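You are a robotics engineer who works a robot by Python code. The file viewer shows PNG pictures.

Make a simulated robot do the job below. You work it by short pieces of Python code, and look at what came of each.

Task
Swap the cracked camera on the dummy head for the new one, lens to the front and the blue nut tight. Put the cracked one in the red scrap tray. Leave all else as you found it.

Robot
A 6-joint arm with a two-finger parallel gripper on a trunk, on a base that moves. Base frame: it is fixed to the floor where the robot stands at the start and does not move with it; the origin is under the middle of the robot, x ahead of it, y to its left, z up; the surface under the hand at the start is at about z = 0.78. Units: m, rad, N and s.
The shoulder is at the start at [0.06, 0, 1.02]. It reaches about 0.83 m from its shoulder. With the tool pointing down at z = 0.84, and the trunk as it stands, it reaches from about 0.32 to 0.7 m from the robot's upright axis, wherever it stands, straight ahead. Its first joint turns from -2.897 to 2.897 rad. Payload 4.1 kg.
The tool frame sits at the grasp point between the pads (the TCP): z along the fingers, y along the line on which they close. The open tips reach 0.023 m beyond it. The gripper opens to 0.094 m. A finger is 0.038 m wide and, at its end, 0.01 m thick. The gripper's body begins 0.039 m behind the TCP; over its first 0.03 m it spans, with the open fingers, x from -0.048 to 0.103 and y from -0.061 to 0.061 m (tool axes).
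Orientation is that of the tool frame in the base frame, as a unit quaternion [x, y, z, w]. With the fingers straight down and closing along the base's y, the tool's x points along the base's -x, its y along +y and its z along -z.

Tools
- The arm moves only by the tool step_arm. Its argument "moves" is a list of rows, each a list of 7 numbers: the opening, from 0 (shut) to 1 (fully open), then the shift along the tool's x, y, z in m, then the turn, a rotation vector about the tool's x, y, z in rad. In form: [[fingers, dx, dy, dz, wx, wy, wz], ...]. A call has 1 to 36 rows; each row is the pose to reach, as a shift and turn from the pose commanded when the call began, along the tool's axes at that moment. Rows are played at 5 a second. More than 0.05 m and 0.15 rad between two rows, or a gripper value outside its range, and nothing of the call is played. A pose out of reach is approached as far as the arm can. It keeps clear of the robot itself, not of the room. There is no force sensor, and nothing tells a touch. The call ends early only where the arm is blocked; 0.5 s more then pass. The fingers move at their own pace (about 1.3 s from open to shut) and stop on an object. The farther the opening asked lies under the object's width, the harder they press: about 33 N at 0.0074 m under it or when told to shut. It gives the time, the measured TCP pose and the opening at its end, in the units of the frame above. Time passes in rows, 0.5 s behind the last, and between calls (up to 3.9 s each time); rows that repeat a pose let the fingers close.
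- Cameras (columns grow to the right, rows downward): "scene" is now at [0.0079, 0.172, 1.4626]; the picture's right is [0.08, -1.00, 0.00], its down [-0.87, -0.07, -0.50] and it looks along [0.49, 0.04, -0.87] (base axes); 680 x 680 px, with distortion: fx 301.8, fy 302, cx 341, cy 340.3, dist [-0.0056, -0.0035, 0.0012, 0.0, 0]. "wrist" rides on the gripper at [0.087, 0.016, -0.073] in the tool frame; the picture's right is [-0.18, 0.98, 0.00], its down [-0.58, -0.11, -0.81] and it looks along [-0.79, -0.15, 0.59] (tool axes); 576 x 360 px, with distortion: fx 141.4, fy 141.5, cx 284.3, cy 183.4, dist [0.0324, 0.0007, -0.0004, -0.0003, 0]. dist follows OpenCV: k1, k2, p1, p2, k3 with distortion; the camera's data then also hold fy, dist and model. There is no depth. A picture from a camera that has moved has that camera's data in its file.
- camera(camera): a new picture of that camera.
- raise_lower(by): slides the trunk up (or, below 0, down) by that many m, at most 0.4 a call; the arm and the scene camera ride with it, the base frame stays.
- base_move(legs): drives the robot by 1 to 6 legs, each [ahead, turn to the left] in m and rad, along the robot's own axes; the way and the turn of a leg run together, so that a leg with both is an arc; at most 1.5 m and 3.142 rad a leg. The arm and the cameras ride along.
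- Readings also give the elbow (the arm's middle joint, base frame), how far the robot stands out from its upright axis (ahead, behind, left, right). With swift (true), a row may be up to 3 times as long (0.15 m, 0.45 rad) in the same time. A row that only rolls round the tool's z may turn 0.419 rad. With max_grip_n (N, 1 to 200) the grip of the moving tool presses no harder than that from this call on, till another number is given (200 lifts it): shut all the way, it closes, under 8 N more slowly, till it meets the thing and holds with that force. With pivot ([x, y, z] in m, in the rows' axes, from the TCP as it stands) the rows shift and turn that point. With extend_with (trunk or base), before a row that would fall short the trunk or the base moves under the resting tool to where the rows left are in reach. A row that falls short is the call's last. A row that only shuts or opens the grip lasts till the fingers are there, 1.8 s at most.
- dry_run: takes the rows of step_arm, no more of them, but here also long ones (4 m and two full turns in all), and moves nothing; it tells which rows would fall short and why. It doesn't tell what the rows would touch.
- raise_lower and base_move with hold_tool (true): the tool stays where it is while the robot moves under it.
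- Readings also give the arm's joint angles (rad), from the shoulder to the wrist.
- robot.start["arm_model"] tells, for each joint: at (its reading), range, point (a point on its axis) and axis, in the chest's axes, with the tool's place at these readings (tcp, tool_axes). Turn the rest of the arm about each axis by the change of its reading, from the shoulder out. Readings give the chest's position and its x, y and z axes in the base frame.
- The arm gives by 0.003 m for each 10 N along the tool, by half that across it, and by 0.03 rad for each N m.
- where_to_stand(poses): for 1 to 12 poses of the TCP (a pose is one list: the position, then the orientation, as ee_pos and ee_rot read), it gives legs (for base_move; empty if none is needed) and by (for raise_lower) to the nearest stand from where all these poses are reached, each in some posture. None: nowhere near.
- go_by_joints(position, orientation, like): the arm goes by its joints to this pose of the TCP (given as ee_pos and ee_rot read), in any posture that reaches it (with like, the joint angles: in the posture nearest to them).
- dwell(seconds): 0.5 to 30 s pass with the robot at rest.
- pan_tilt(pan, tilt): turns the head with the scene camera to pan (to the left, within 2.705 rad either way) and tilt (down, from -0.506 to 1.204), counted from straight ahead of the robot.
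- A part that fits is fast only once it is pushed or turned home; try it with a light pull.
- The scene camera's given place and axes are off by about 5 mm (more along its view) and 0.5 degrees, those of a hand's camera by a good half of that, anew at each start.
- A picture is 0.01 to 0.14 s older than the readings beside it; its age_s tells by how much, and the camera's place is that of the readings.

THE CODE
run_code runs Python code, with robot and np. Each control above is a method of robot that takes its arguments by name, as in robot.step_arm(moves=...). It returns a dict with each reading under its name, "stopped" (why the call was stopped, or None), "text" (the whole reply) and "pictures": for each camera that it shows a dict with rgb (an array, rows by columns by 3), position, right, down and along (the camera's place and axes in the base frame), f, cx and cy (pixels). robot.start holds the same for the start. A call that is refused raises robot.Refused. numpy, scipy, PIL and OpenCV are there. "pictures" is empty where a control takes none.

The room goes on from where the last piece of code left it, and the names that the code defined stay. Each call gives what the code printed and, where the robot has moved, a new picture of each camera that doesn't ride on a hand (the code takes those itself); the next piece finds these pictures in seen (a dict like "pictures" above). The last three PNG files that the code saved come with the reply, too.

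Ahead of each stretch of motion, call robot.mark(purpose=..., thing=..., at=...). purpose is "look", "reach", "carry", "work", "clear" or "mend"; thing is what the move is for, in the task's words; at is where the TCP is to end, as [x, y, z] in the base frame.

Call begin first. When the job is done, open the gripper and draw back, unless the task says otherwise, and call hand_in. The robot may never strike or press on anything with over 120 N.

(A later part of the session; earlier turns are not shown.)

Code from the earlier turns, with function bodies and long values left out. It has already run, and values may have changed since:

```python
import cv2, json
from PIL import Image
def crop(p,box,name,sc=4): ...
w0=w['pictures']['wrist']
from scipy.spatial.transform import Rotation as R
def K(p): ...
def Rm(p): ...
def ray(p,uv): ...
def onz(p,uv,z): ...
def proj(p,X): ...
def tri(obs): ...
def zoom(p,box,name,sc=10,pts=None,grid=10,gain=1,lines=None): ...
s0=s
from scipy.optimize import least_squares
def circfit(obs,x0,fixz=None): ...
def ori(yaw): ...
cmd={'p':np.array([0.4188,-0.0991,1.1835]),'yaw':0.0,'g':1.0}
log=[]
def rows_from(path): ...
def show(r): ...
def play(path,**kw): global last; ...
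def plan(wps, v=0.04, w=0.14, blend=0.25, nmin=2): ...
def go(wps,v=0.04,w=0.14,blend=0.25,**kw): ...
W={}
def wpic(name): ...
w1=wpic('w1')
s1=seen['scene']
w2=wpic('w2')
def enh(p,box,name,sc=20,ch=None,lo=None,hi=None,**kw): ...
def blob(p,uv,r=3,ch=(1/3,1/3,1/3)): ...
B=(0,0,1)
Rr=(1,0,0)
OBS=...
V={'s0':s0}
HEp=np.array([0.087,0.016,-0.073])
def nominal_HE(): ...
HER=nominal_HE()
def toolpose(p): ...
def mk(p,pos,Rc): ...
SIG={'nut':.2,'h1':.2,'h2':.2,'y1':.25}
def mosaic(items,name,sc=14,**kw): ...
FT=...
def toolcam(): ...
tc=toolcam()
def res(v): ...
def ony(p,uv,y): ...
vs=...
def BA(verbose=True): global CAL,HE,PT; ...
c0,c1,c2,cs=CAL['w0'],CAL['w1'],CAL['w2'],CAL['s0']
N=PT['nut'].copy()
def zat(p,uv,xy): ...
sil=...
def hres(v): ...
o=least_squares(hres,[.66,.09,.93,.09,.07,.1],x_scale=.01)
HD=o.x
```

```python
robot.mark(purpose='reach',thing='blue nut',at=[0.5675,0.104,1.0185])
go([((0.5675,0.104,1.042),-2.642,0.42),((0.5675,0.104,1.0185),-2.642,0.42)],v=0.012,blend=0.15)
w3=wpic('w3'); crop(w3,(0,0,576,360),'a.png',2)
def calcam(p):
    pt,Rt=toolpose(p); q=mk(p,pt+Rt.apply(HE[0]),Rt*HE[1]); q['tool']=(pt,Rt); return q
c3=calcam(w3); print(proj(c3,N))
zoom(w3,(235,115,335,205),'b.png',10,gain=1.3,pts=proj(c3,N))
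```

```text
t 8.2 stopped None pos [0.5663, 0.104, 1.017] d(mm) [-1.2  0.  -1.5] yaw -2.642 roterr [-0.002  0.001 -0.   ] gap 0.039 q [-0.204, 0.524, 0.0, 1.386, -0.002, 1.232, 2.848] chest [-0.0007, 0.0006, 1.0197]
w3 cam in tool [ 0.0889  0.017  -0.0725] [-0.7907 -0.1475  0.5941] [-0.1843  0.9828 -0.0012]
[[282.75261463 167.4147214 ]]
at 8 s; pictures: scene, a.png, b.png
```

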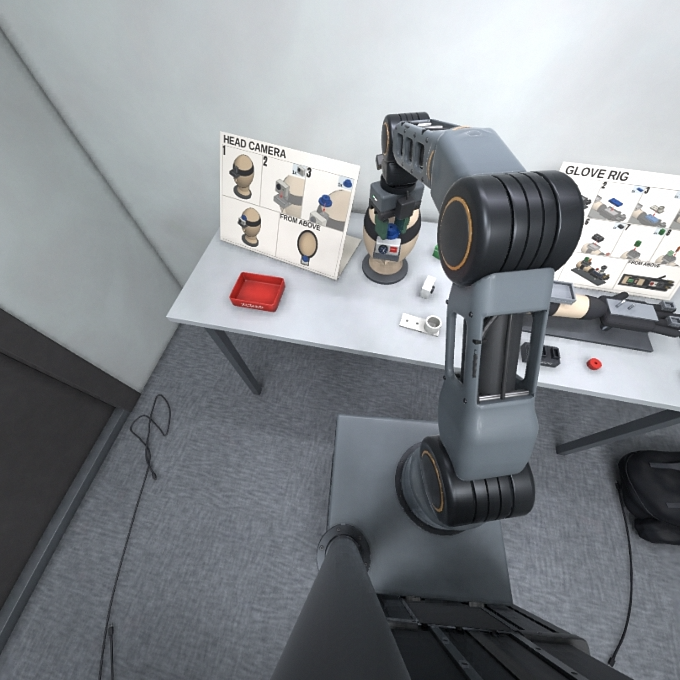

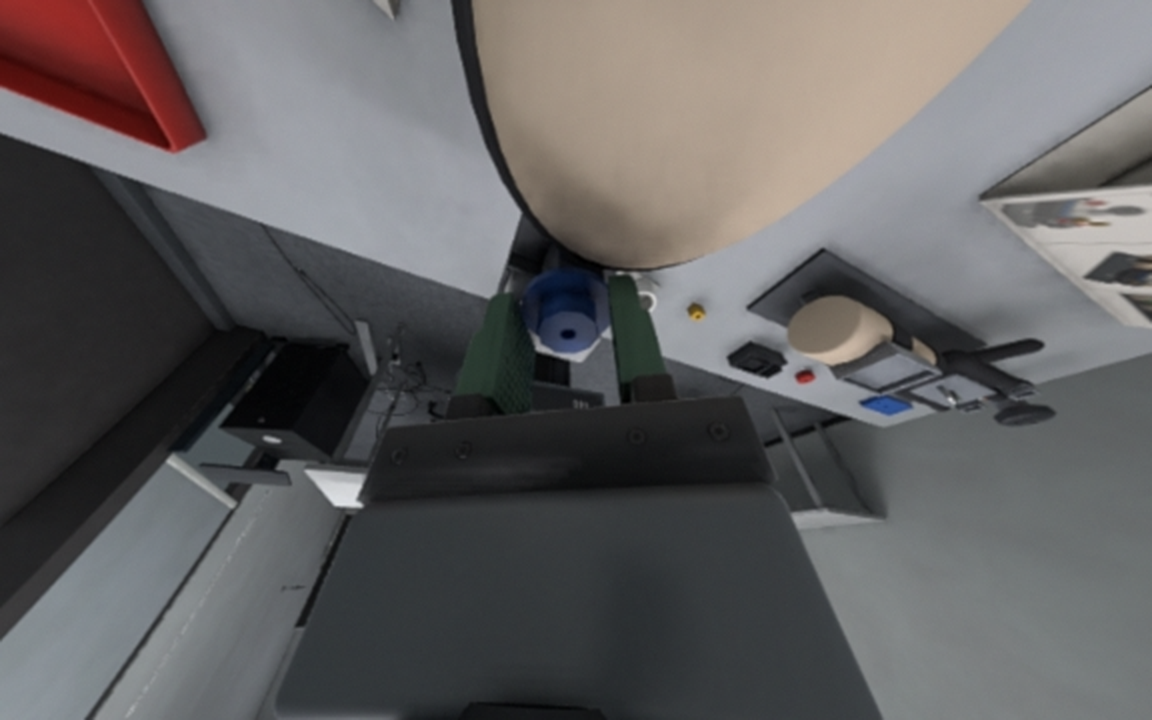

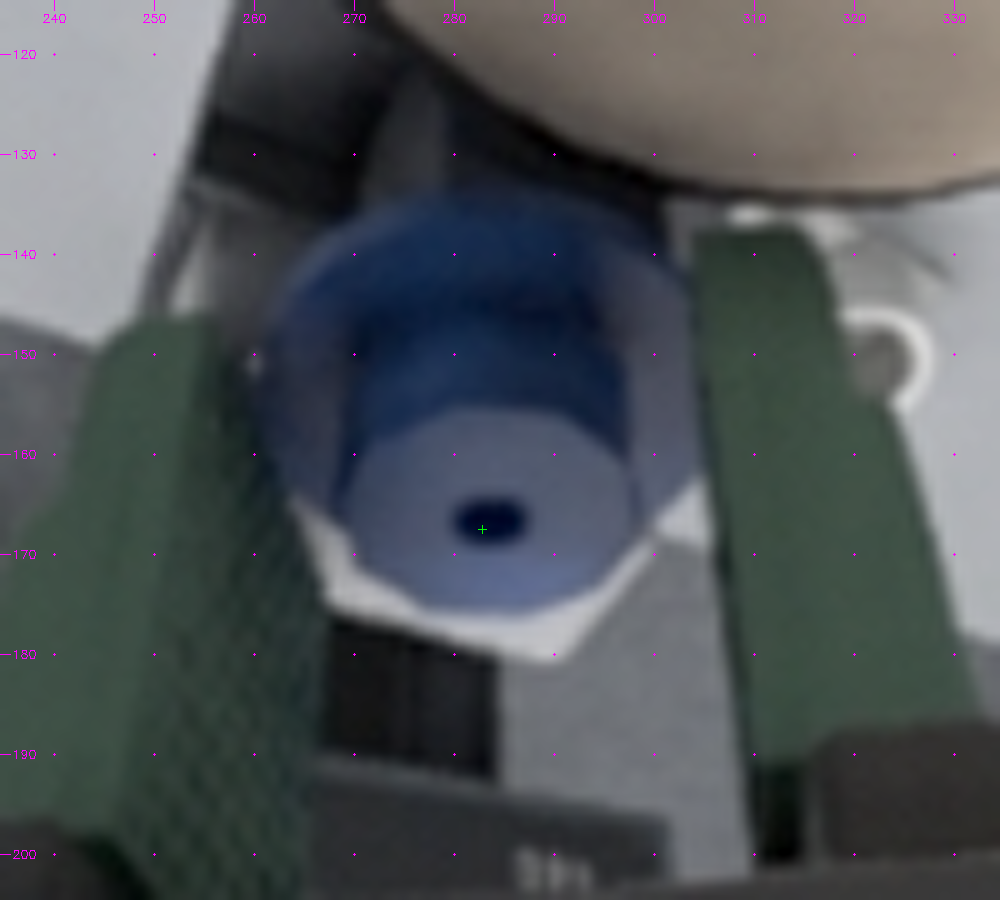

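```python
OBS['nut']['w3']=blob(w3,(283.6,166.8),5,B)
OBS['y1']['w3']=blob(w3,(349,157.5),2,Rr)
zoom(w3,(335,115,425,195),'a.png',11,gain=1.2,pts=[OBS['y1']['w3'],*proj(c3,[PT['rig1'],PT['rig2'],PT['y1']])])
o=BA(['nut','y1']); c3=CAL['w3']; N=PT['nut'].copy()
print('nut in tool',c3['tool'][1].inv().apply(N-c3['tool'][0]))
vs=[onz(c3,uv,N[2])-N for uv in [(268.8,165.5),(273.5,158.5),(281,155.2),(290.3,155.6),(297,161),(298.6,167.5),(294.3,173.2),(286.5,176.6),(277,175.8),(270.5,171.5)]]
for v in vs: print(np.hypot(*v[:2]).round(4),np.degrees(np.arctan2(v[1],v[0])).round(1),(np.degrees(np.arctan2(v[1],v[0]))%36).round(1))
```

```text
HE [ 2.7  1.4 -0.5 -3.9 -0.8 -2.4] +- [1.2 0.7 0.5 1.7 2.5 3.3] scene [-3.5 -2.9  7.6  7.7  4.9 -6.2] cost 9.1
nut [0.5674 0.1038 1.0055] [0.6 0.5 1.2] {'s0': (-0.0, 0.0), 'w0': (-0.1, 0.0), 'w1': (-0.0, -0.0), 'w2': (0.0, -0.0), 'w3': (-0.0, 0.0)}
y1 [ 0.4454 -0.128   0.7979] [1.1 1.1 2.1] {'s0': (-0.0, 0.0), 'w0': (0.1, -0.1), 'w1': (-0.0, -0.0), 'w2': (0.1, 0.1), 'w3': (0.1, -0.1)}
tool-cmd {'w0': [-0.4, -0.4, 0.2], 'w1': [-0.9, -0.4, -1.3], 'w2': [0.3, 0.0, -0.0], 'w3': [-0.2, 0.0, -0.9]}
nut in tool [3.76026943e-05 2.73224999e-04 1.21061193e-02]
0.0129 101.6 29.6
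0.0127 58.3 22.3
0.0134 26.6 26.6
0.0139 -5.1 30.9
0.0132 -41.1 30.9
0.0134 -77.2 30.8
0.0134 -113.9 30.1
0.0142 -150.6 29.4
0.0141 171.8 27.8
0.0136 136.4 28.4
at 8 s; pictures: a.png
```

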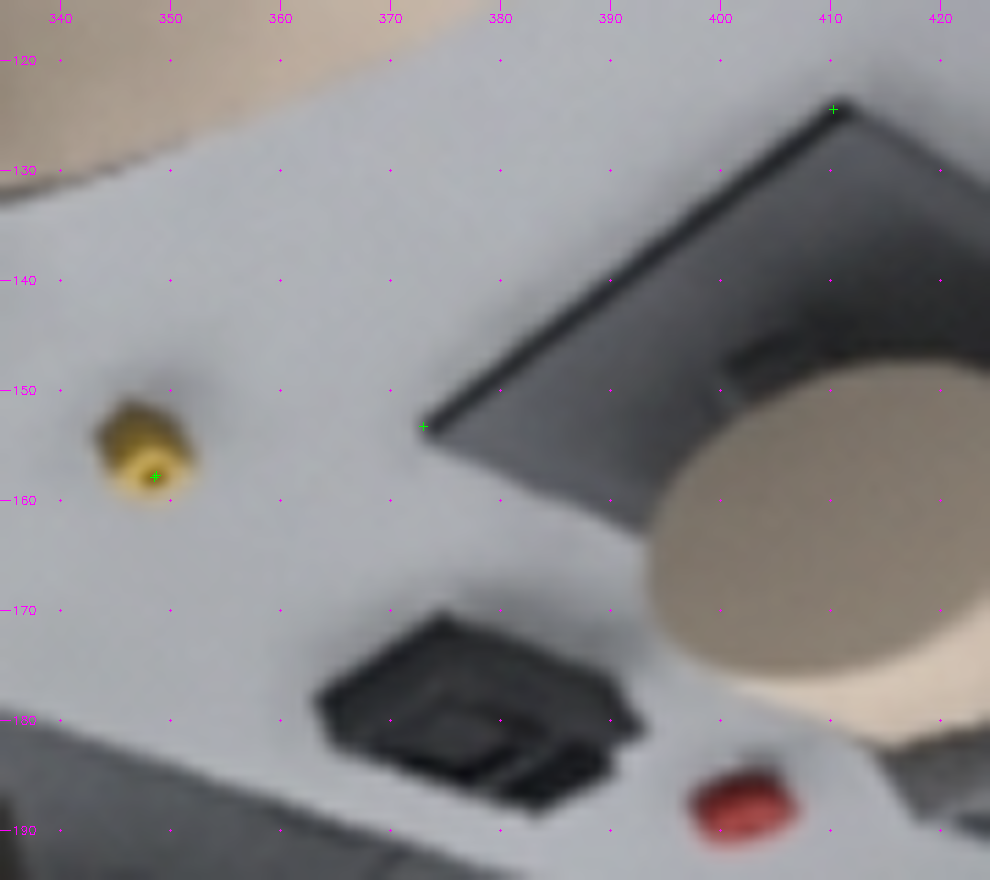

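```python
robot.mark(purpose='work',thing='blue nut',at=[0.5675,0.104,1.019])
P0=cmd['p'].copy()
def grip(g,**kw): return play([(cmd['p'],cmd['yaw'],g)],**kw)
def turn_rows(dyaw,dz=0,w=0.3,g=None):
    p,y=cmd['p'].copy(),cmd['yaw']; g=cmd['g'] if g is None else g
    return plan([(p+[0,0,dz],y+dyaw,g)],w=w)
grip(0.0)
w4=wpic('w4')
try: play(turn_rows(np.radians(108),0.0005,0.28))
except robot.Refused as e:
    print('refused',e); play(turn_rows(np.radians(108),0,0.28))
w5=wpic('w5')
for p in (w4,w5): print(blob(p,(283.6,166.8),5,B))
c5=calcam(w5)
mosaic([(w4,(235,115,335,205)),(w5,(235,115,335,205))],'a.png',7,gain=1.3)
crop(w5,(0,0,576,360),'b.png',2)
```

```text
t 9.0 stopped None pos [0.5668, 0.1048, 1.0185] d(mm) [-0.7  0.8  0. ] yaw -2.642 roterr [-0.002  0.001 -0.   ] gap 0.0264 q [-0.204, 0.524, 0.0, 1.384, -0.002, 1.234, 2.848] chest [-0.0008, 0.0006, 1.0197]
w4 cam in tool [ 0.0865  0.0177 -0.0725] [-0.7906 -0.1482  0.5942] [-0.1852  0.9827 -0.0013]
t 11.2 stopped None pos [0.5671, 0.1037, 1.0183] d(mm) [-0.4 -0.3 -0.7] yaw -0.757 roterr [ 0.003 -0.003  0.003] gap 0.0264 q [-0.201, 0.524, 0.0, 1.381, 0.002, 1.234, 0.955] chest [-0.0008, 0.0005, 1.0197]
w5 cam in tool [ 0.0874  0.0175 -0.0722] [-0.792  -0.1495  0.592 ] [-0.1836  0.983   0.0027]
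(np.float64(282.76), np.float64(166.59))
(np.float64(282.15), np.float64(166.7))
at 11 s; pictures: scene, a.png, b.png
```

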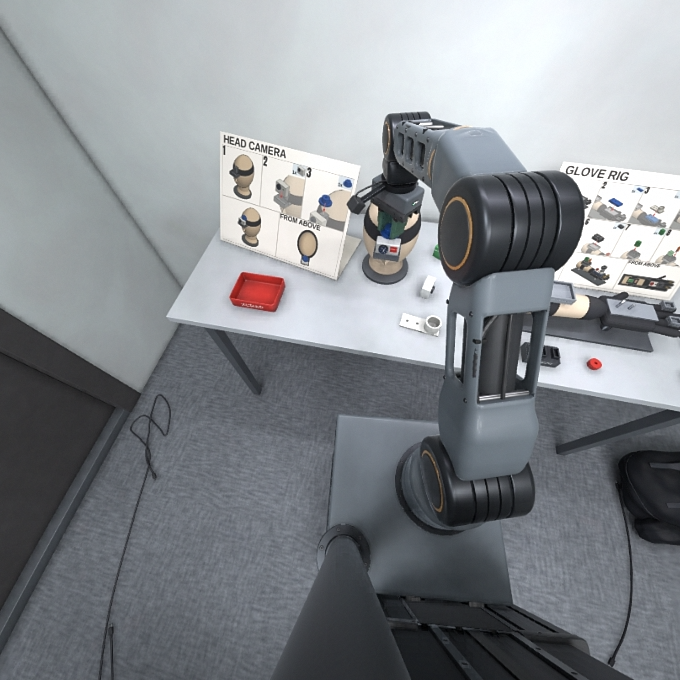

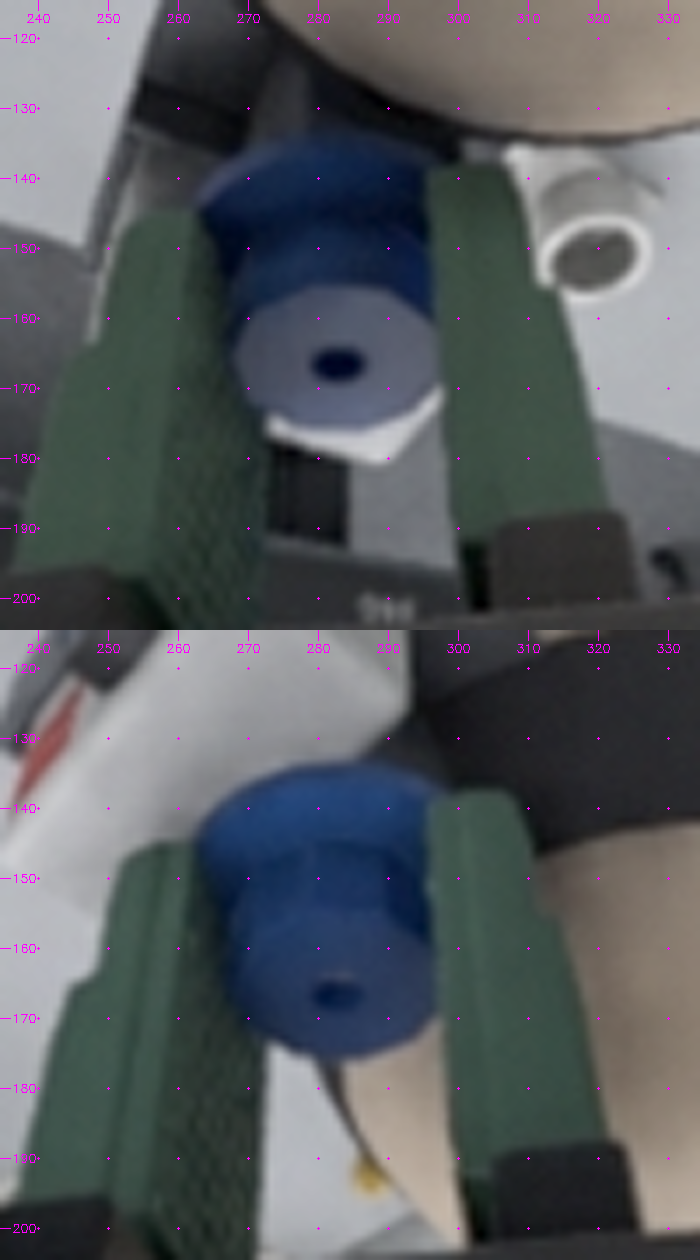

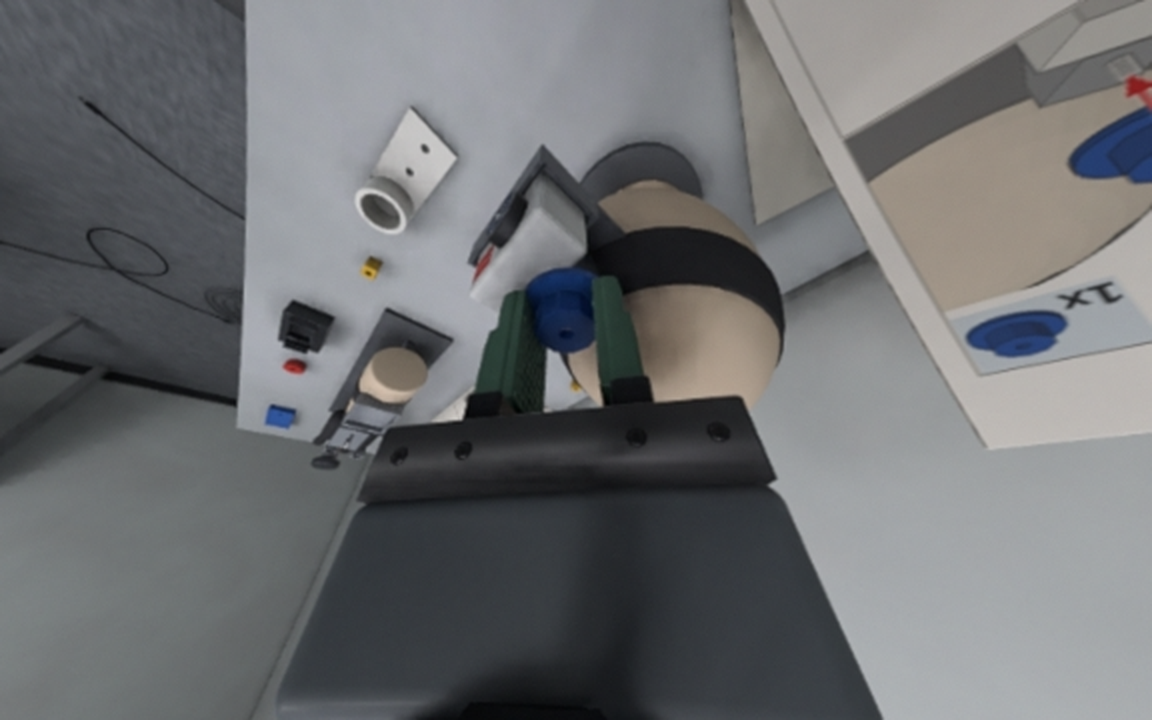

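```python
for n in ('w3','w4','w5'): print(n,W[n]['position'][2]-0.073,W[n]['ee'][0][2],W[n]['cmd']['p'][2])
def shift(a,b,box):
    x0,y0,x1,y1=box
    A=cv2.cvtColor(a['rgb'],cv2.COLOR_RGB2GRAY).astype(np.float32);Bb=cv2.cvtColor(b['rgb'],cv2.COLOR_RGB2GRAY).astype(np.float32)
    M=np.array([[1,0,x0],[0,1,y0]],np.float32)
    cc,M=cv2.findTransformECC(A[y0:y1,x0:x1],Bb,M,cv2.MOTION_TRANSLATION,(3,100,1e-6),None,1)
    return round(cc,3),(M[:,2]-[x0,y0]).round(2)
def headcheck():
    s=seen['scene']; print('base',shift(s0,s,(358,262,412,288)),'shelf',shift(s0,s,(370,252,402,264)),'plate',shift(s0,s,(395,310,445,340)))
headcheck()
zoom(w5,(215,55,320,180),'a.png',9,gain=1.3)
zoom(w5,(490,0,576,110),'b.png',9)
```

```text
w3 1.0163 1.017 1.0185
w4 1.0178 1.0185 1.0185
w5 1.0175 1.0183 1.019
base (0.999, array([ 0.06, -0.01])) shelf (0.995, array([0.1 , 0.01])) plate (0.977, array([0.06, 0.  ]))
at 11 s; pictures: a.png, b.png
```

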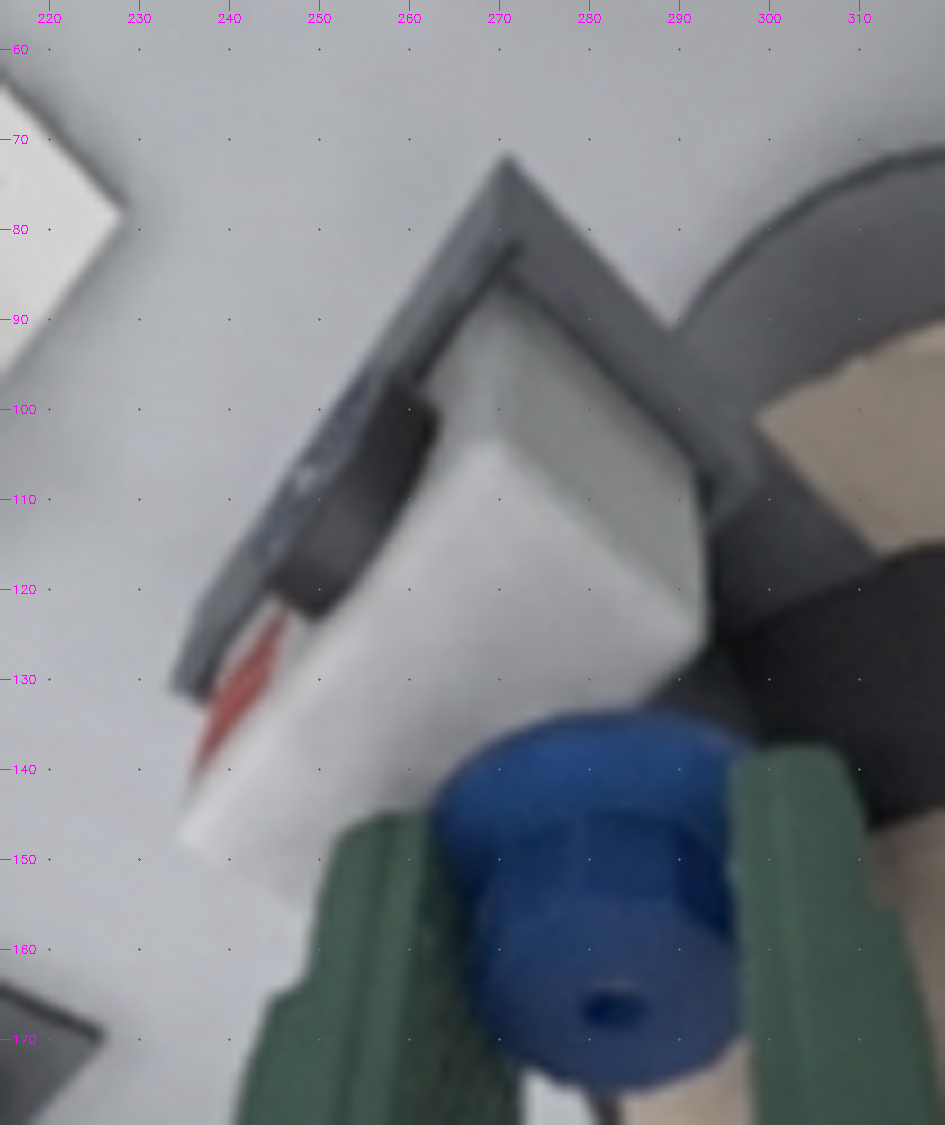

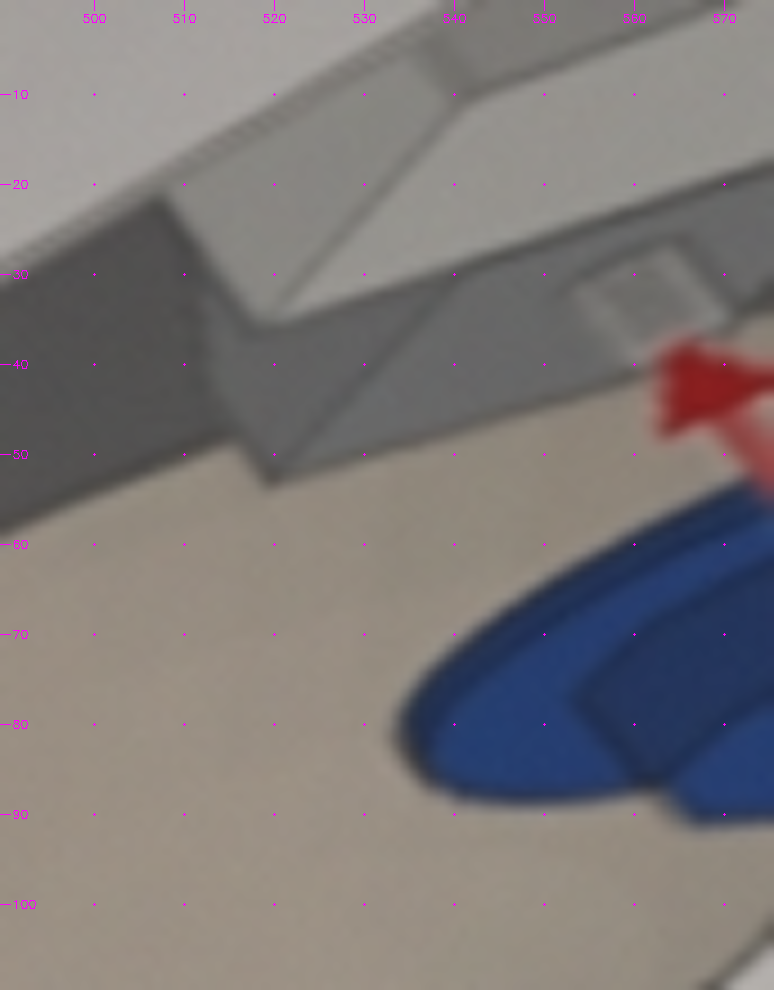

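```python
play(turn_rows(np.radians(216),0.002,0.32))
w6=wpic('w6'); print(blob(w6,(283.6,166.8),5,B)); headcheck()
mosaic([(w4,(235,115,335,205)),(w6,(235,115,335,205))],'a.png',7,gain=1.3)
crop(w6,(0,0,576,360),'b.png',2)
mosaic([(s0,(365,205,415,265)),(seen['scene'],(365,205,415,265))],'c.png',9)
```

```text
t 14.3 stopped None pos [0.5667, 0.1048, 1.0191] d(mm) [-0.8  0.8 -1.9] yaw 3.013 roterr [-0.004  0.002  0.005] gap 0.0264 q [-0.206, 0.524, 0.0, 1.381, -0.003, 1.241, -2.81] chest [-0.0006, 0.0006, 1.0197]
w6 cam in tool [ 0.0869  0.0166 -0.0723] [-0.7915 -0.1491  0.5927] [-1.858e-01  9.826e-01 -9.000e-04]
(np.float64(283.08), np.float64(166.35))
base (0.999, array([ 0.06, -0.01])) shelf (0.995, array([0.1 , 0.01])) plate (0.977, array([0.06, 0.  ]))
at 14 s; pictures: scene, a.png, b.png, c.png
```

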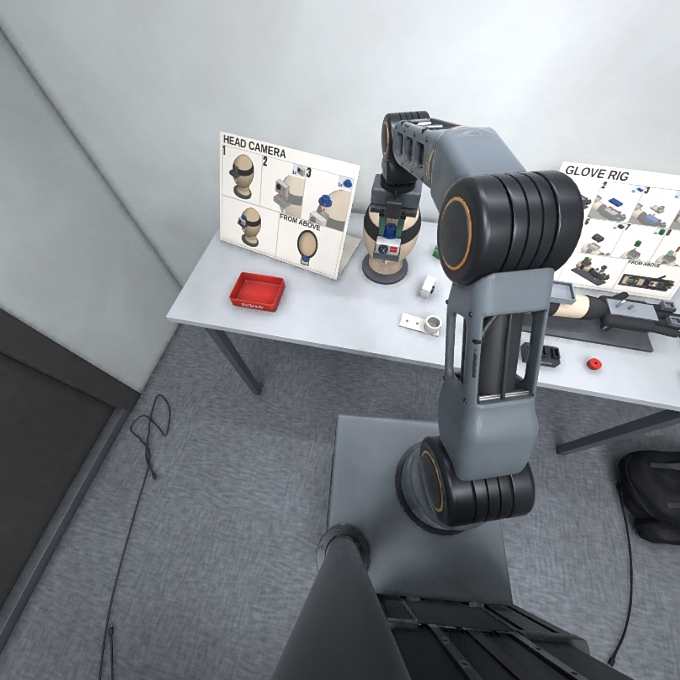

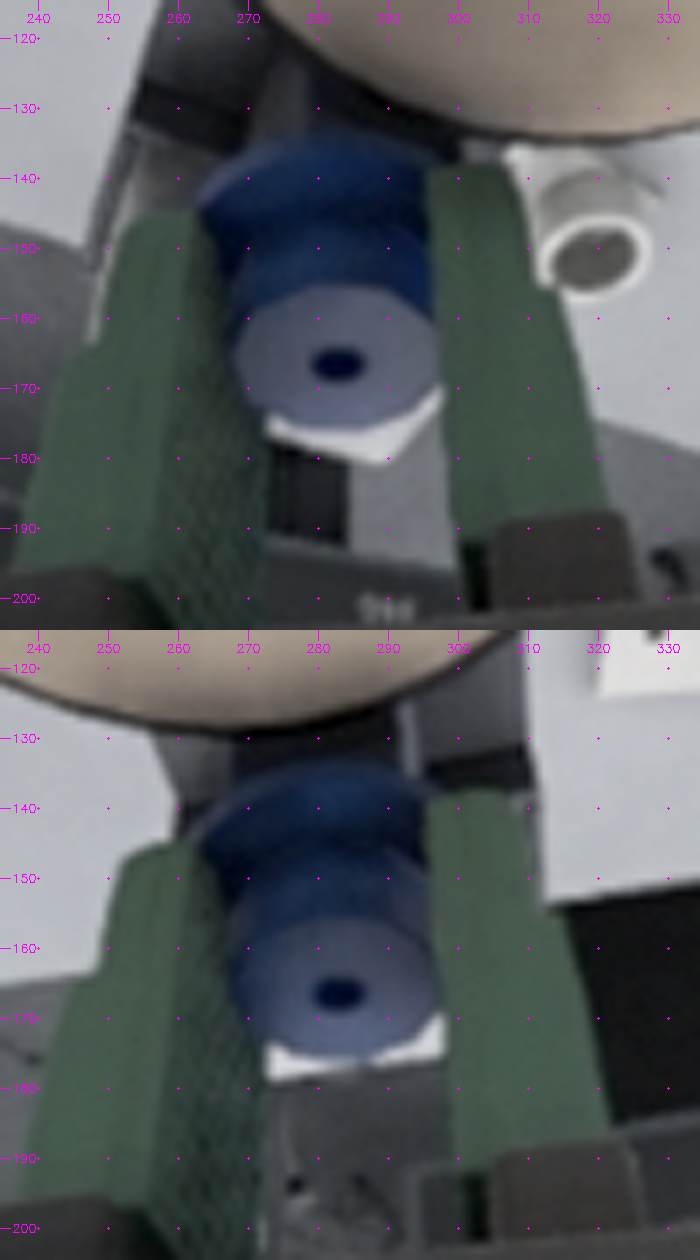

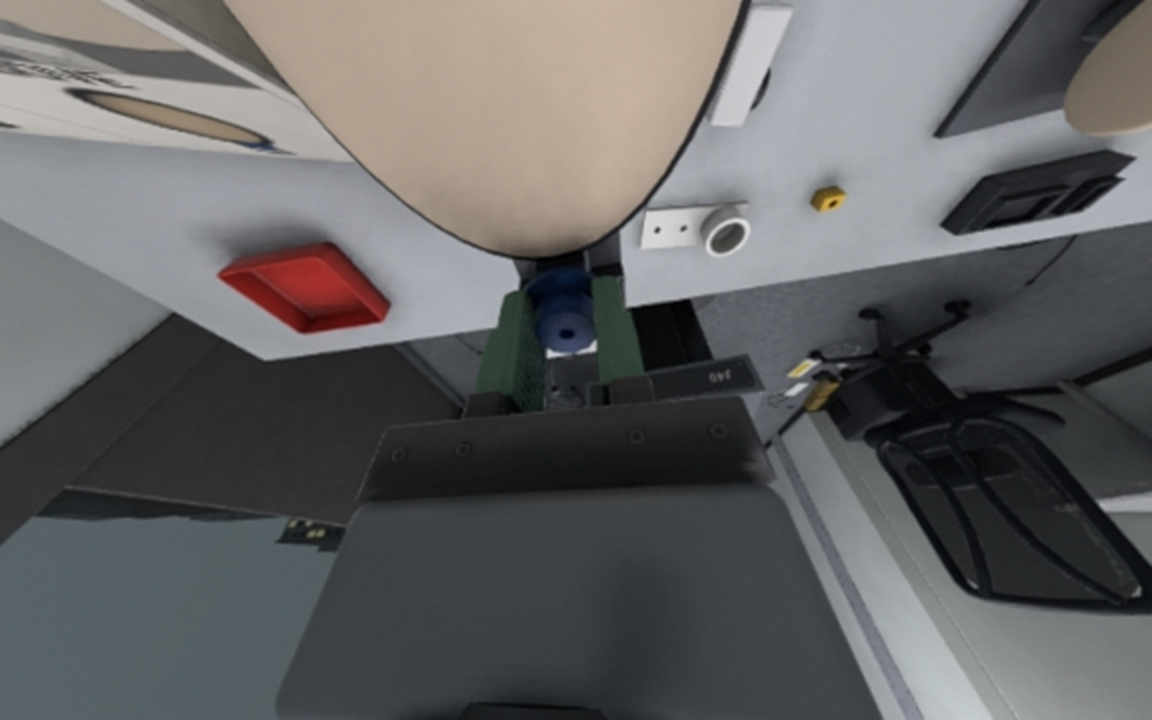

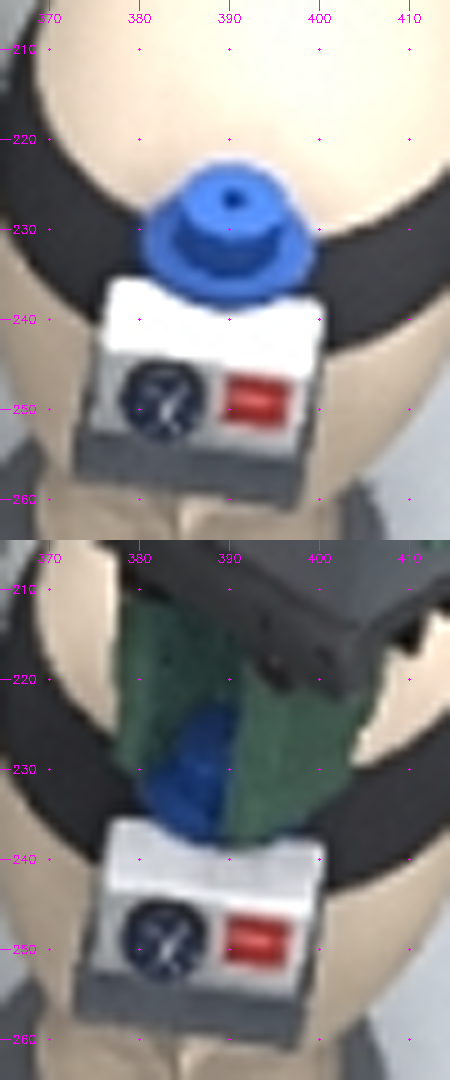

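```python
headcheck(); s6=seen['scene']
mosaic([(s0,(370,210,410,250)),(s6,(370,210,410,250))],'a.png',14,gain=1.3)
def edge_v(p,u,v0,v1,f=lambda a:a[...,0]):
    a=f(p['rgb'].astype(float))[v0:v1,u]; m=(a[:2].mean()+a[-2:].mean())/2
    i=np.where((a[:-1]-m)*(a[1:]-m)<=0)[0][0]; return round(v0+i+(m-a[i])/(a[i+1]-a[i]),2)
for p in (s0,s1,s6): print([edge_v(p,u,234,243) for u in range(386,393)], blob(p,(390.3,226.6),2.5,B), shift(s0,p,(376,241,402,262)))
print([ (l[0]['p'][2].round(4),l[1][2],l[4][1],l[4][3]) for l in log])
```

```text
base (0.999, array([-0.03,  0.02])) shelf (0.997, array([ 0.02, -0.  ])) plate (0.978, array([-0.01,  0.03]))
[np.float64(238.44), np.float64(238.58), np.float64(238.8), np.float64(239.17), np.float64(239.19), np.float64(239.11), np.float64(238.77)] (np.float64(390.53), np.float64(226.68)) (1.0, array([0., 0.]))
[np.float64(238.52), np.float64(238.65), np.float64(238.93), np.float64(239.07), np.float64(239.25), np.float64(239.22), np.float64(238.94)] (np.float64(390.65), np.float64(226.86)) (0.992, array([ 0.01, -0.06]))
[np.float64(238.11), np.float64(238.48), np.float64(238.58), np.float64(238.63), np.float64(238.63), np.float64(238.6), np.float64(238.56)] (np.float64(390.54), np.float64(225.69)) (0.986, array([-0.09,  0.03]))
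[(np.float64(1.085), 1.0833, 0.433, 1.326), (np.float64(1.058), 1.0582, 0.508, 1.288), (np.float64(1.0185), 1.017, 0.524, 1.386), (np.float64(1.0185), 1.0185, 0.524, 1.384), (np.float64(1.019), 1.0183, 0.524, 1.381), (np.float64(1.021), 1.0191, 0.524, 1.381)]
at 14 s; pictures: a.png
```

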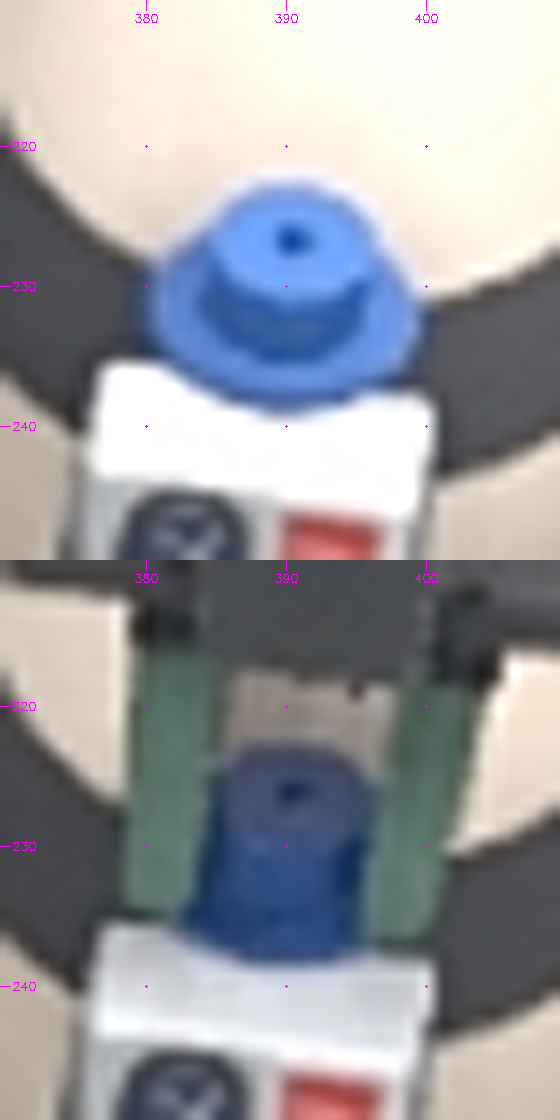

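```python
play([(cmd['p']+[0,0,0.0015],cmd['yaw'],0),(cmd['p']+[0,0,0.003],cmd['yaw'],0)])
w7=wpic('w7'); print(blob(w7,(283.6,166.8),5,B))
print('forehead shift',shift(w6,w7,(250,115,300,131)),'post',shift(w6,w7,(290,118,315,136)),'nut',shift(w6,w7,(272,152,295,176)))
mosaic([(w6,(235,115,335,205)),(w7,(235,115,335,205))],'a.png',7,gain=1.3)
```

```text
t 14.8 stopped None pos [0.5668, 0.1048, 1.0192] d(mm) [-0.7  0.8 -4.8] yaw 3.013 roterr [-0.004  0.004  0.005] gap 0.0264 q [-0.206, 0.524, 0.0, 1.379, -0.003, 1.243, -2.81] chest [0.0008, -0.0, 1.0199]
w7 cam in tool [ 0.0867  0.0167 -0.0722] [-0.7912 -0.1499  0.5928] [-0.1872  0.9823 -0.0012]
(np.float64(283.05), np.float64(166.37))
forehead shift (0.997, array([ 0.38, -0.11])) post (0.998, array([-0.06,  0.26])) nut (0.998, array([0.01, 0.01]))
at 15 s; pictures: scene, a.png
```

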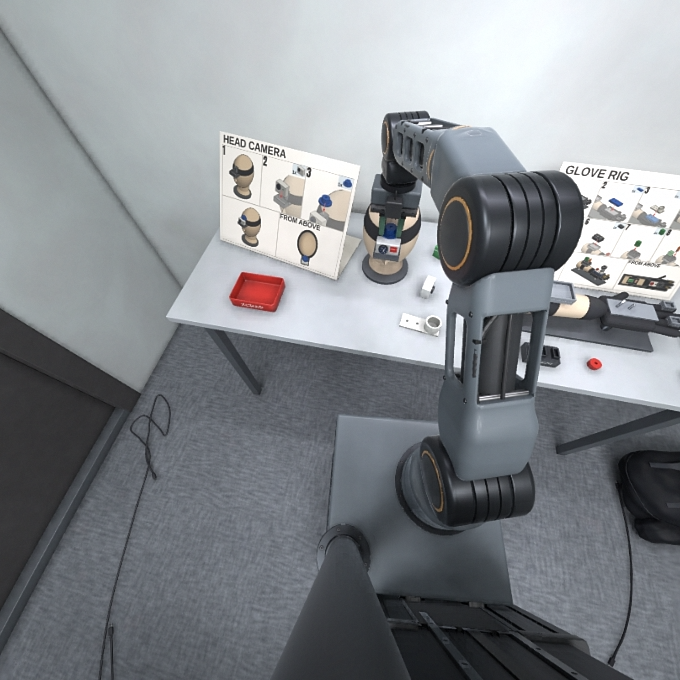

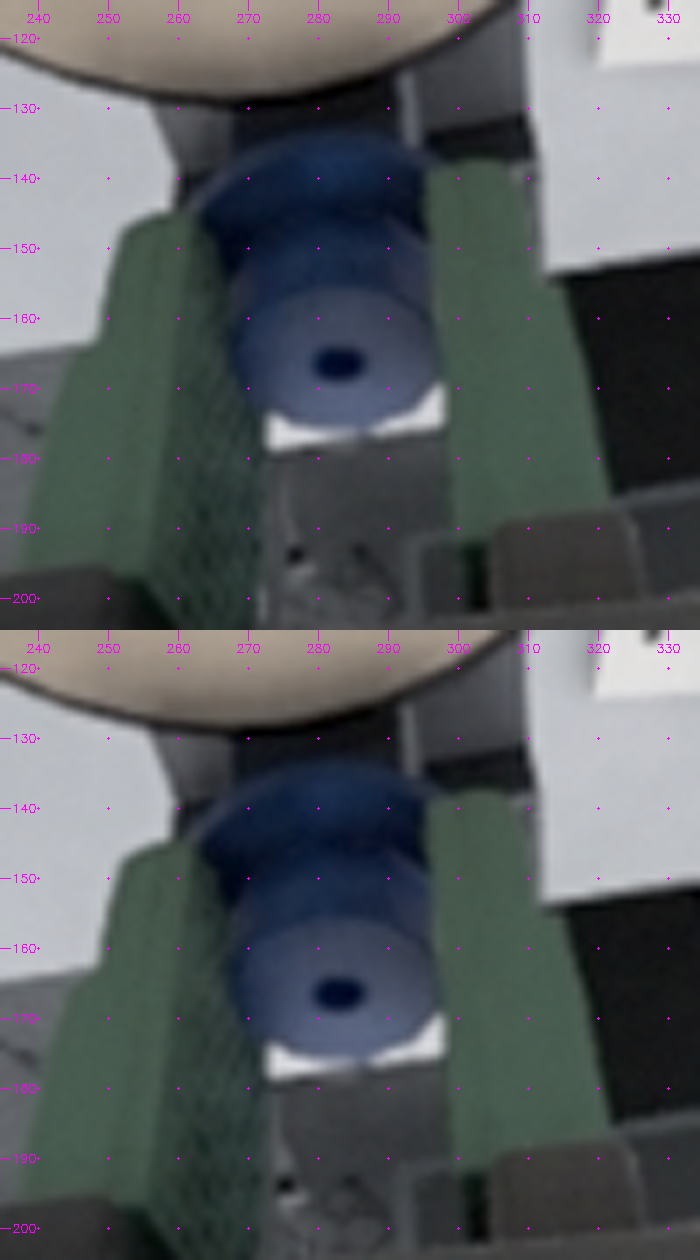

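```python
XY=np.array([0.5675,0.104]); YA,YB=-2.642,-2.642+np.radians(324)
def seq(start,wps,**kw):
    keep=dict(cmd); cmd.update(p=np.array(start[0],float),yaw=start[1],g=start[2]); out=plan(wps,**kw); cmd.update(keep); return out
def regrip(z,yaw,g=0.37):
    p=np.r_[XY,z]; y=cmd['yaw']
    path=[(p,y,0),(p,y,g)]+seq((p,y,g),[(p,yaw,g)],w=0.41)+[(p,yaw,0)]
    return play(path)
regrip(1.020,YA)
w8=wpic('w8'); print(blob(w8,(283.6,166.8),5,B))
play(turn_rows(YB-YA,0.0045,0.33))
w9=wpic('w9'); print(blob(w9,(283.6,166.8),5,B))
mosaic([(w4,(235,115,335,205)),(w8,(235,115,335,205)),(w6,(235,115,335,205)),(w9,(235,115,335,205))],'a.png',6,gain=1.3)
```

```text
t 19.9 stopped None pos [0.5671, 0.104, 1.0202] d(mm) [-0.4  0.   0.2] yaw -2.642 roterr [0.003 0.003 0.003] gap 0.0254 q [-0.201, 0.527, 0.0, 1.374, 0.005, 1.244, 2.838] chest [0.0007, 0.0005, 1.0199]
w8 cam in tool [ 0.0875  0.0171 -0.073 ] [-0.7911 -0.1495  0.5932] [-0.185   0.9827  0.0011]
(np.float64(282.8), np.float64(166.26))
t 24.2 stopped None pos [0.5678, 0.1036, 1.0221] d(mm) [ 0.3 -0.4 -2.4] yaw 3.013 roterr [0.    0.002 0.005] gap 0.025 q [-0.202, 0.524, 0.0, 1.375, 0.002, 1.244, -2.815] chest [0.0011, 0.0006, 1.0199]
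w9 cam in tool [ 0.0877  0.0167 -0.0727] [-0.7925 -0.1507  0.591 ] [-0.1856  0.9826  0.0017]
(np.float64(283.15), np.float64(165.88))
at 24 s; pictures: scene, a.png
```

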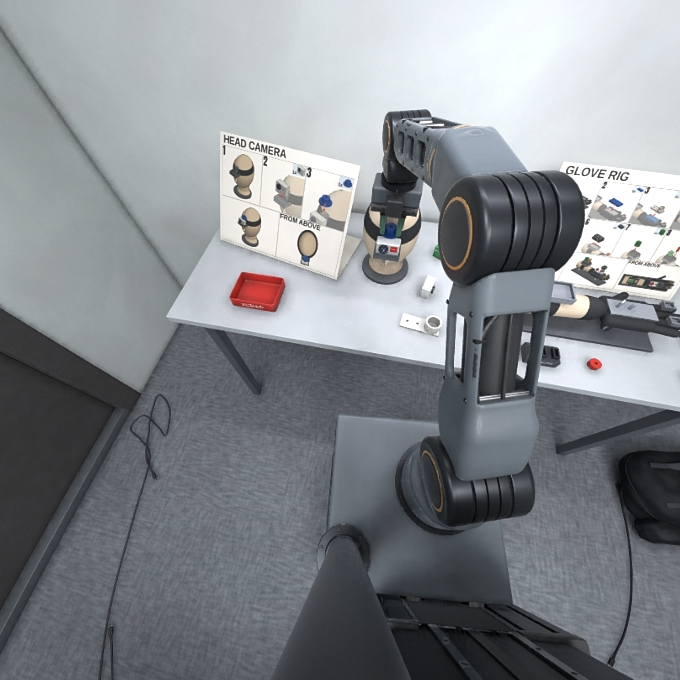

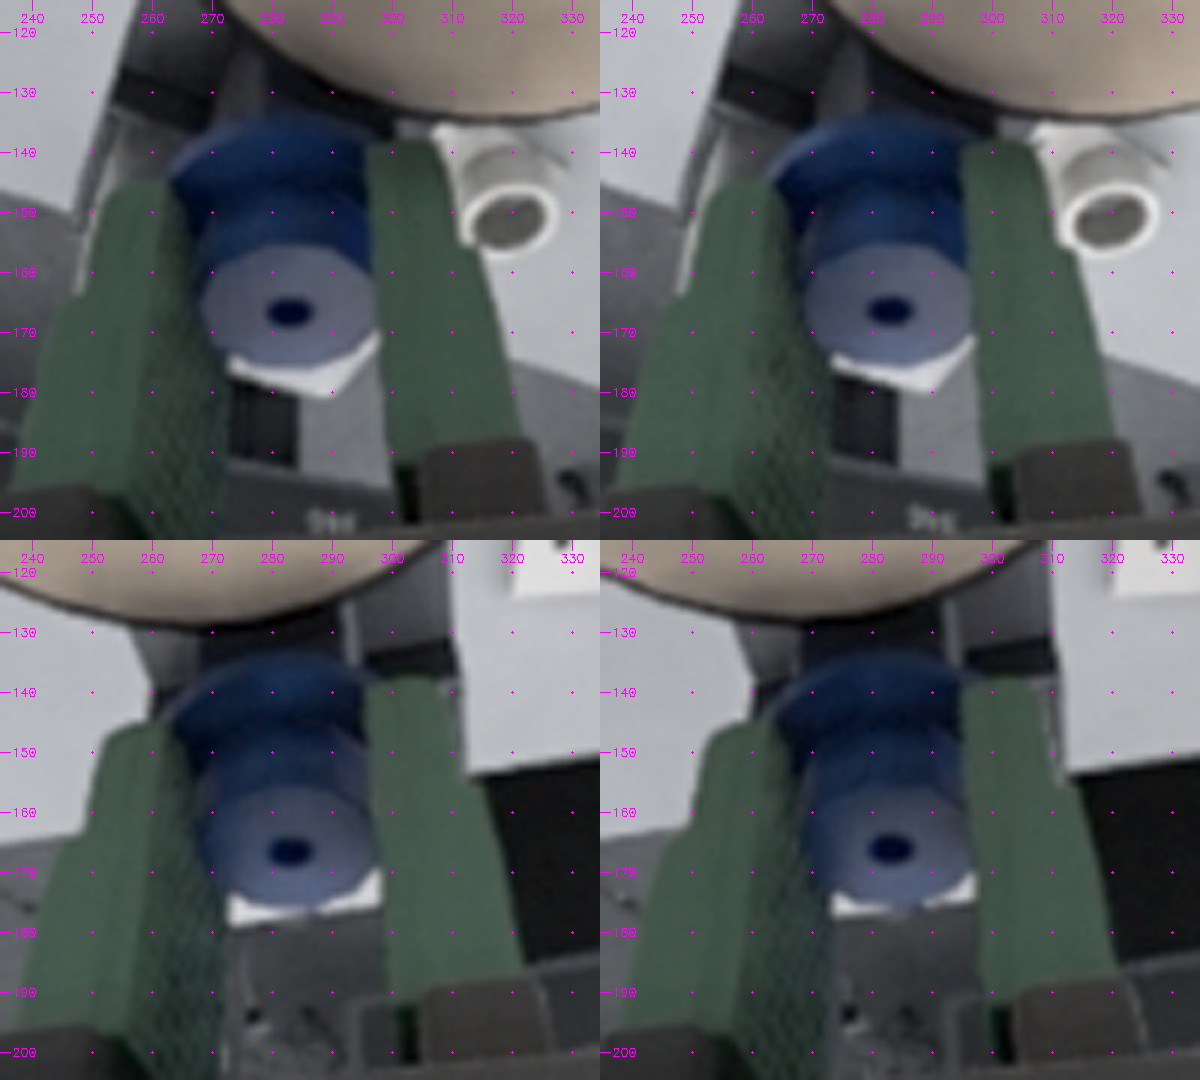

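```python
headcheck(); s9=seen['scene']
for p in (s0,s6,s9): print(np.mean([edge_v(p,u,233,243) for u in range(386,393)]).round(2), blob(p,(390.3,226.),2.5,B))
def rise(a,b):
    # height change of the hand between two wrist pictures at yaw YB, near features against far ones
    e=lambda p: np.mean([edge_v(p,u,174,183) for u in (274,275,276)]+[edge_v(p,u,172,183) for u in (295,296)])
    f=lambda p: np.mean([edge_v(p,u,120,133) for u in range(262,280,2)])
    far=shift(a,b,(318,98,380,132))[1]
    return dict(cam_edge=round(e(b)-e(a),2),forehead=round(f(b)-f(a),2),far=far)
print(rise(w6,w7),rise(w6,w9))
c6=calcam(w6)
for X in ([0.531,0.108,0.987],[0.589,0.101,0.982],PT['h2']):
    print(proj(c6,X),proj(c6,np.array(X)-[0,0,.001])-proj(c6,X))
```

```text
base (0.998, array([ 0.13, -0.  ])) shelf (0.984, array([0.28, 0.01])) plate (0.976, array([0.12, 0.06]))
238.86 (np.float64(390.53), np.float64(226.68))
238.53 (np.float64(390.54), np.float64(225.69))
238.33 (np.float64(390.7), np.float64(225.96))
{'cam_edge': np.float64(-0.1), 'forehead': np.float64(0.05), 'far': array([-0.53,  0.58])} {'cam_edge': np.float64(-0.45), 'forehead': np.float64(-0.49), 'far': array([-0.18,  0.31])}
[[289.63434355 174.55233172]] [[-0.02605226 -0.6579883 ]]
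[[278.73050208 126.8926608 ]] [[ 0.01652296 -0.6724069 ]]
[[341.27394338 113.59183915]] [[-0.1087413  -0.23738837]]
at 24 s; pictures: none, as the robot has not moved
```

```python
regrip(1.0205,YA)
w10=wpic('w10'); print(blob(w10,(283.6,166.8),5,B))
play(turn_rows(YB-YA,0.0045,0.33))
w11=wpic('w11'); print(blob(w11,(283.6,166.8),5,B))
try: print(rise(w6,w11))
except Exception as e: print(e)
mosaic([(w8,(235,115,335,205)),(w10,(235,115,335,205)),(w9,(235,115,335,205)),(w11,(235,115,335,205))],'a.png',6,gain=1.3)
```

```text
t 29.0 stopped None pos [0.5676, 0.1045, 1.019] d(mm) [ 0.1  0.5 -1.5] yaw -2.642 roterr [ 0.003  0.005 -0.004] gap 0.0256 q [-0.202, 0.525, 0.0, 1.377, 0.002, 1.241, 2.847] chest [0.0008, 0.0004, 1.0199]
w10 cam in tool [ 0.087   0.0164 -0.0738] [-0.7913 -0.1451  0.5939] [-0.1819  0.9833 -0.002 ]
(np.float64(282.68), np.float64(167.05))
t 33.2 stopped None pos [0.5671, 0.1045, 1.0207] d(mm) [-0.4  0.5 -4.3] yaw 3.013 roterr [0.    0.002 0.005] gap 0.0253 q [-0.202, 0.524, 0.0, 1.375, 0.002, 1.244, -2.813] chest [0.0012, 0.0004, 1.0199]
w11 cam in tool [ 0.0866  0.0189 -0.0721] [-0.7927 -0.1517  0.5905] [-1.875e-01  9.823e-01  6.000e-04]
(np.float64(283.06), np.float64(167.16))
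{'cam_edge': np.float64(-2.11), 'forehead': np.float64(-0.41), 'far': array([0.04, 0.21])}
at 33 s; pictures: scene, a.png
```

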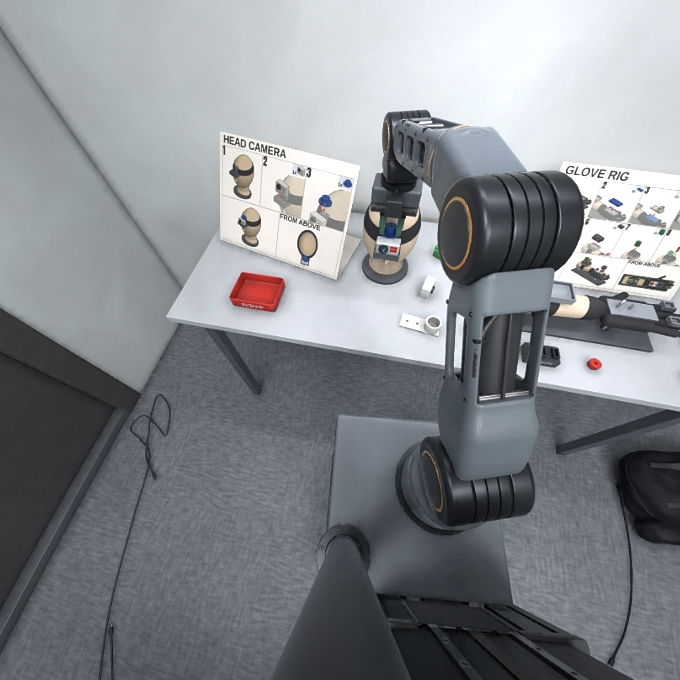

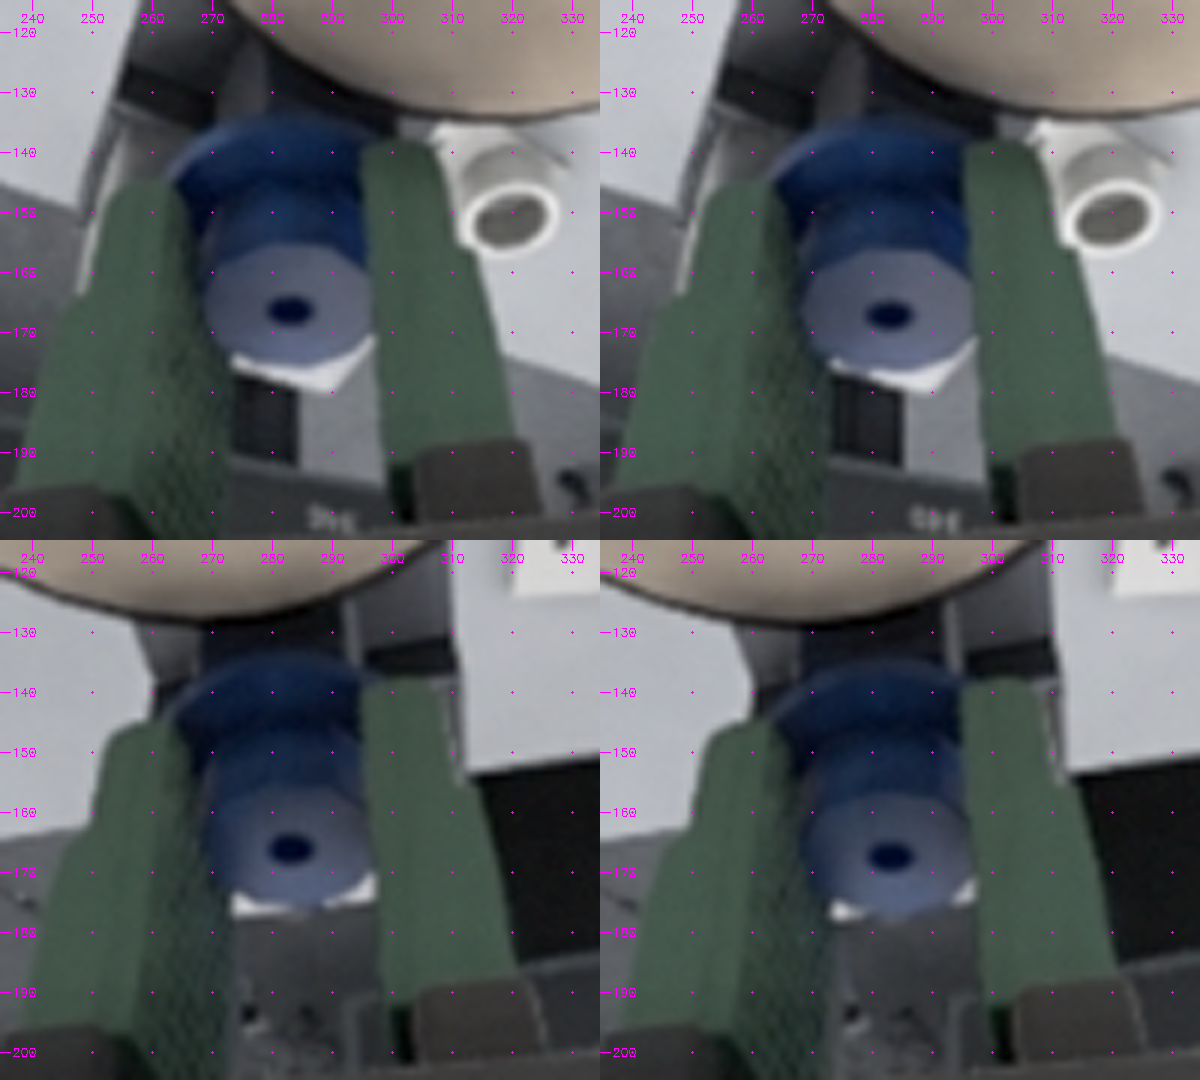

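```python
headcheck(); s11=seen['scene']; print(np.mean([edge_v(s11,u,233,243) for u in range(386,393)]).round(2))
regrip(1.0215,YA)
w12=wpic('w12'); print(blob(w12,(283.6,166.8),5,B))
play(turn_rows(YB-YA,0.0045,0.33))
w13=wpic('w13'); print(blob(w13,(283.6,166.8),5,B))
try: print(rise(w6,w13))
except Exception as e: print(e)
mosaic([(w10,(235,115,335,205)),(w12,(235,115,335,205)),(w11,(235,115,335,205)),(w13,(235,115,335,205))],'a.png',6,gain=1.3)
```

```text
base (0.999, array([0.01, 0.03])) shelf (0.993, array([0.07, 0.04])) plate (0.976, array([0.06, 0.08]))
238.11
t 38.1 stopped None pos [0.5671, 0.1047, 1.0212] d(mm) [-0.4  0.7 -0.3] yaw -2.642 roterr [-0.002 -0.    -0.002] gap 0.0261 q [-0.204, 0.525, 0.0, 1.372, -0.002, 1.246, 2.85] chest [0.0008, 0.0004, 1.0199]
w12 cam in tool [ 0.087   0.0165 -0.0724] [-0.793  -0.1496  0.5907] [-0.1861  0.9826 -0.001 ]
(np.float64(282.75), np.float64(166.96))
t 42.3 stopped None pos [0.5677, 0.1044, 1.0219] d(mm) [ 0.2  0.4 -4.1] yaw 3.013 roterr [-0.002  0.002 -0.001] gap 0.0261 q [-0.204, 0.525, 0.0, 1.37, -0.002, 1.253, -2.808] chest [0.0012, 0.0004, 1.0199]
w13 cam in tool [ 0.0876  0.0163 -0.0726] [-0.7942 -0.1458  0.5899] [-0.1821  0.9832 -0.0023]
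(np.float64(283.17), np.float64(166.69))
{'cam_edge': np.float64(-2.05), 'forehead': np.float64(-1.13), 'far': array([-0.33, -0.7 ])}
at 42 s; pictures: scene, a.png
```

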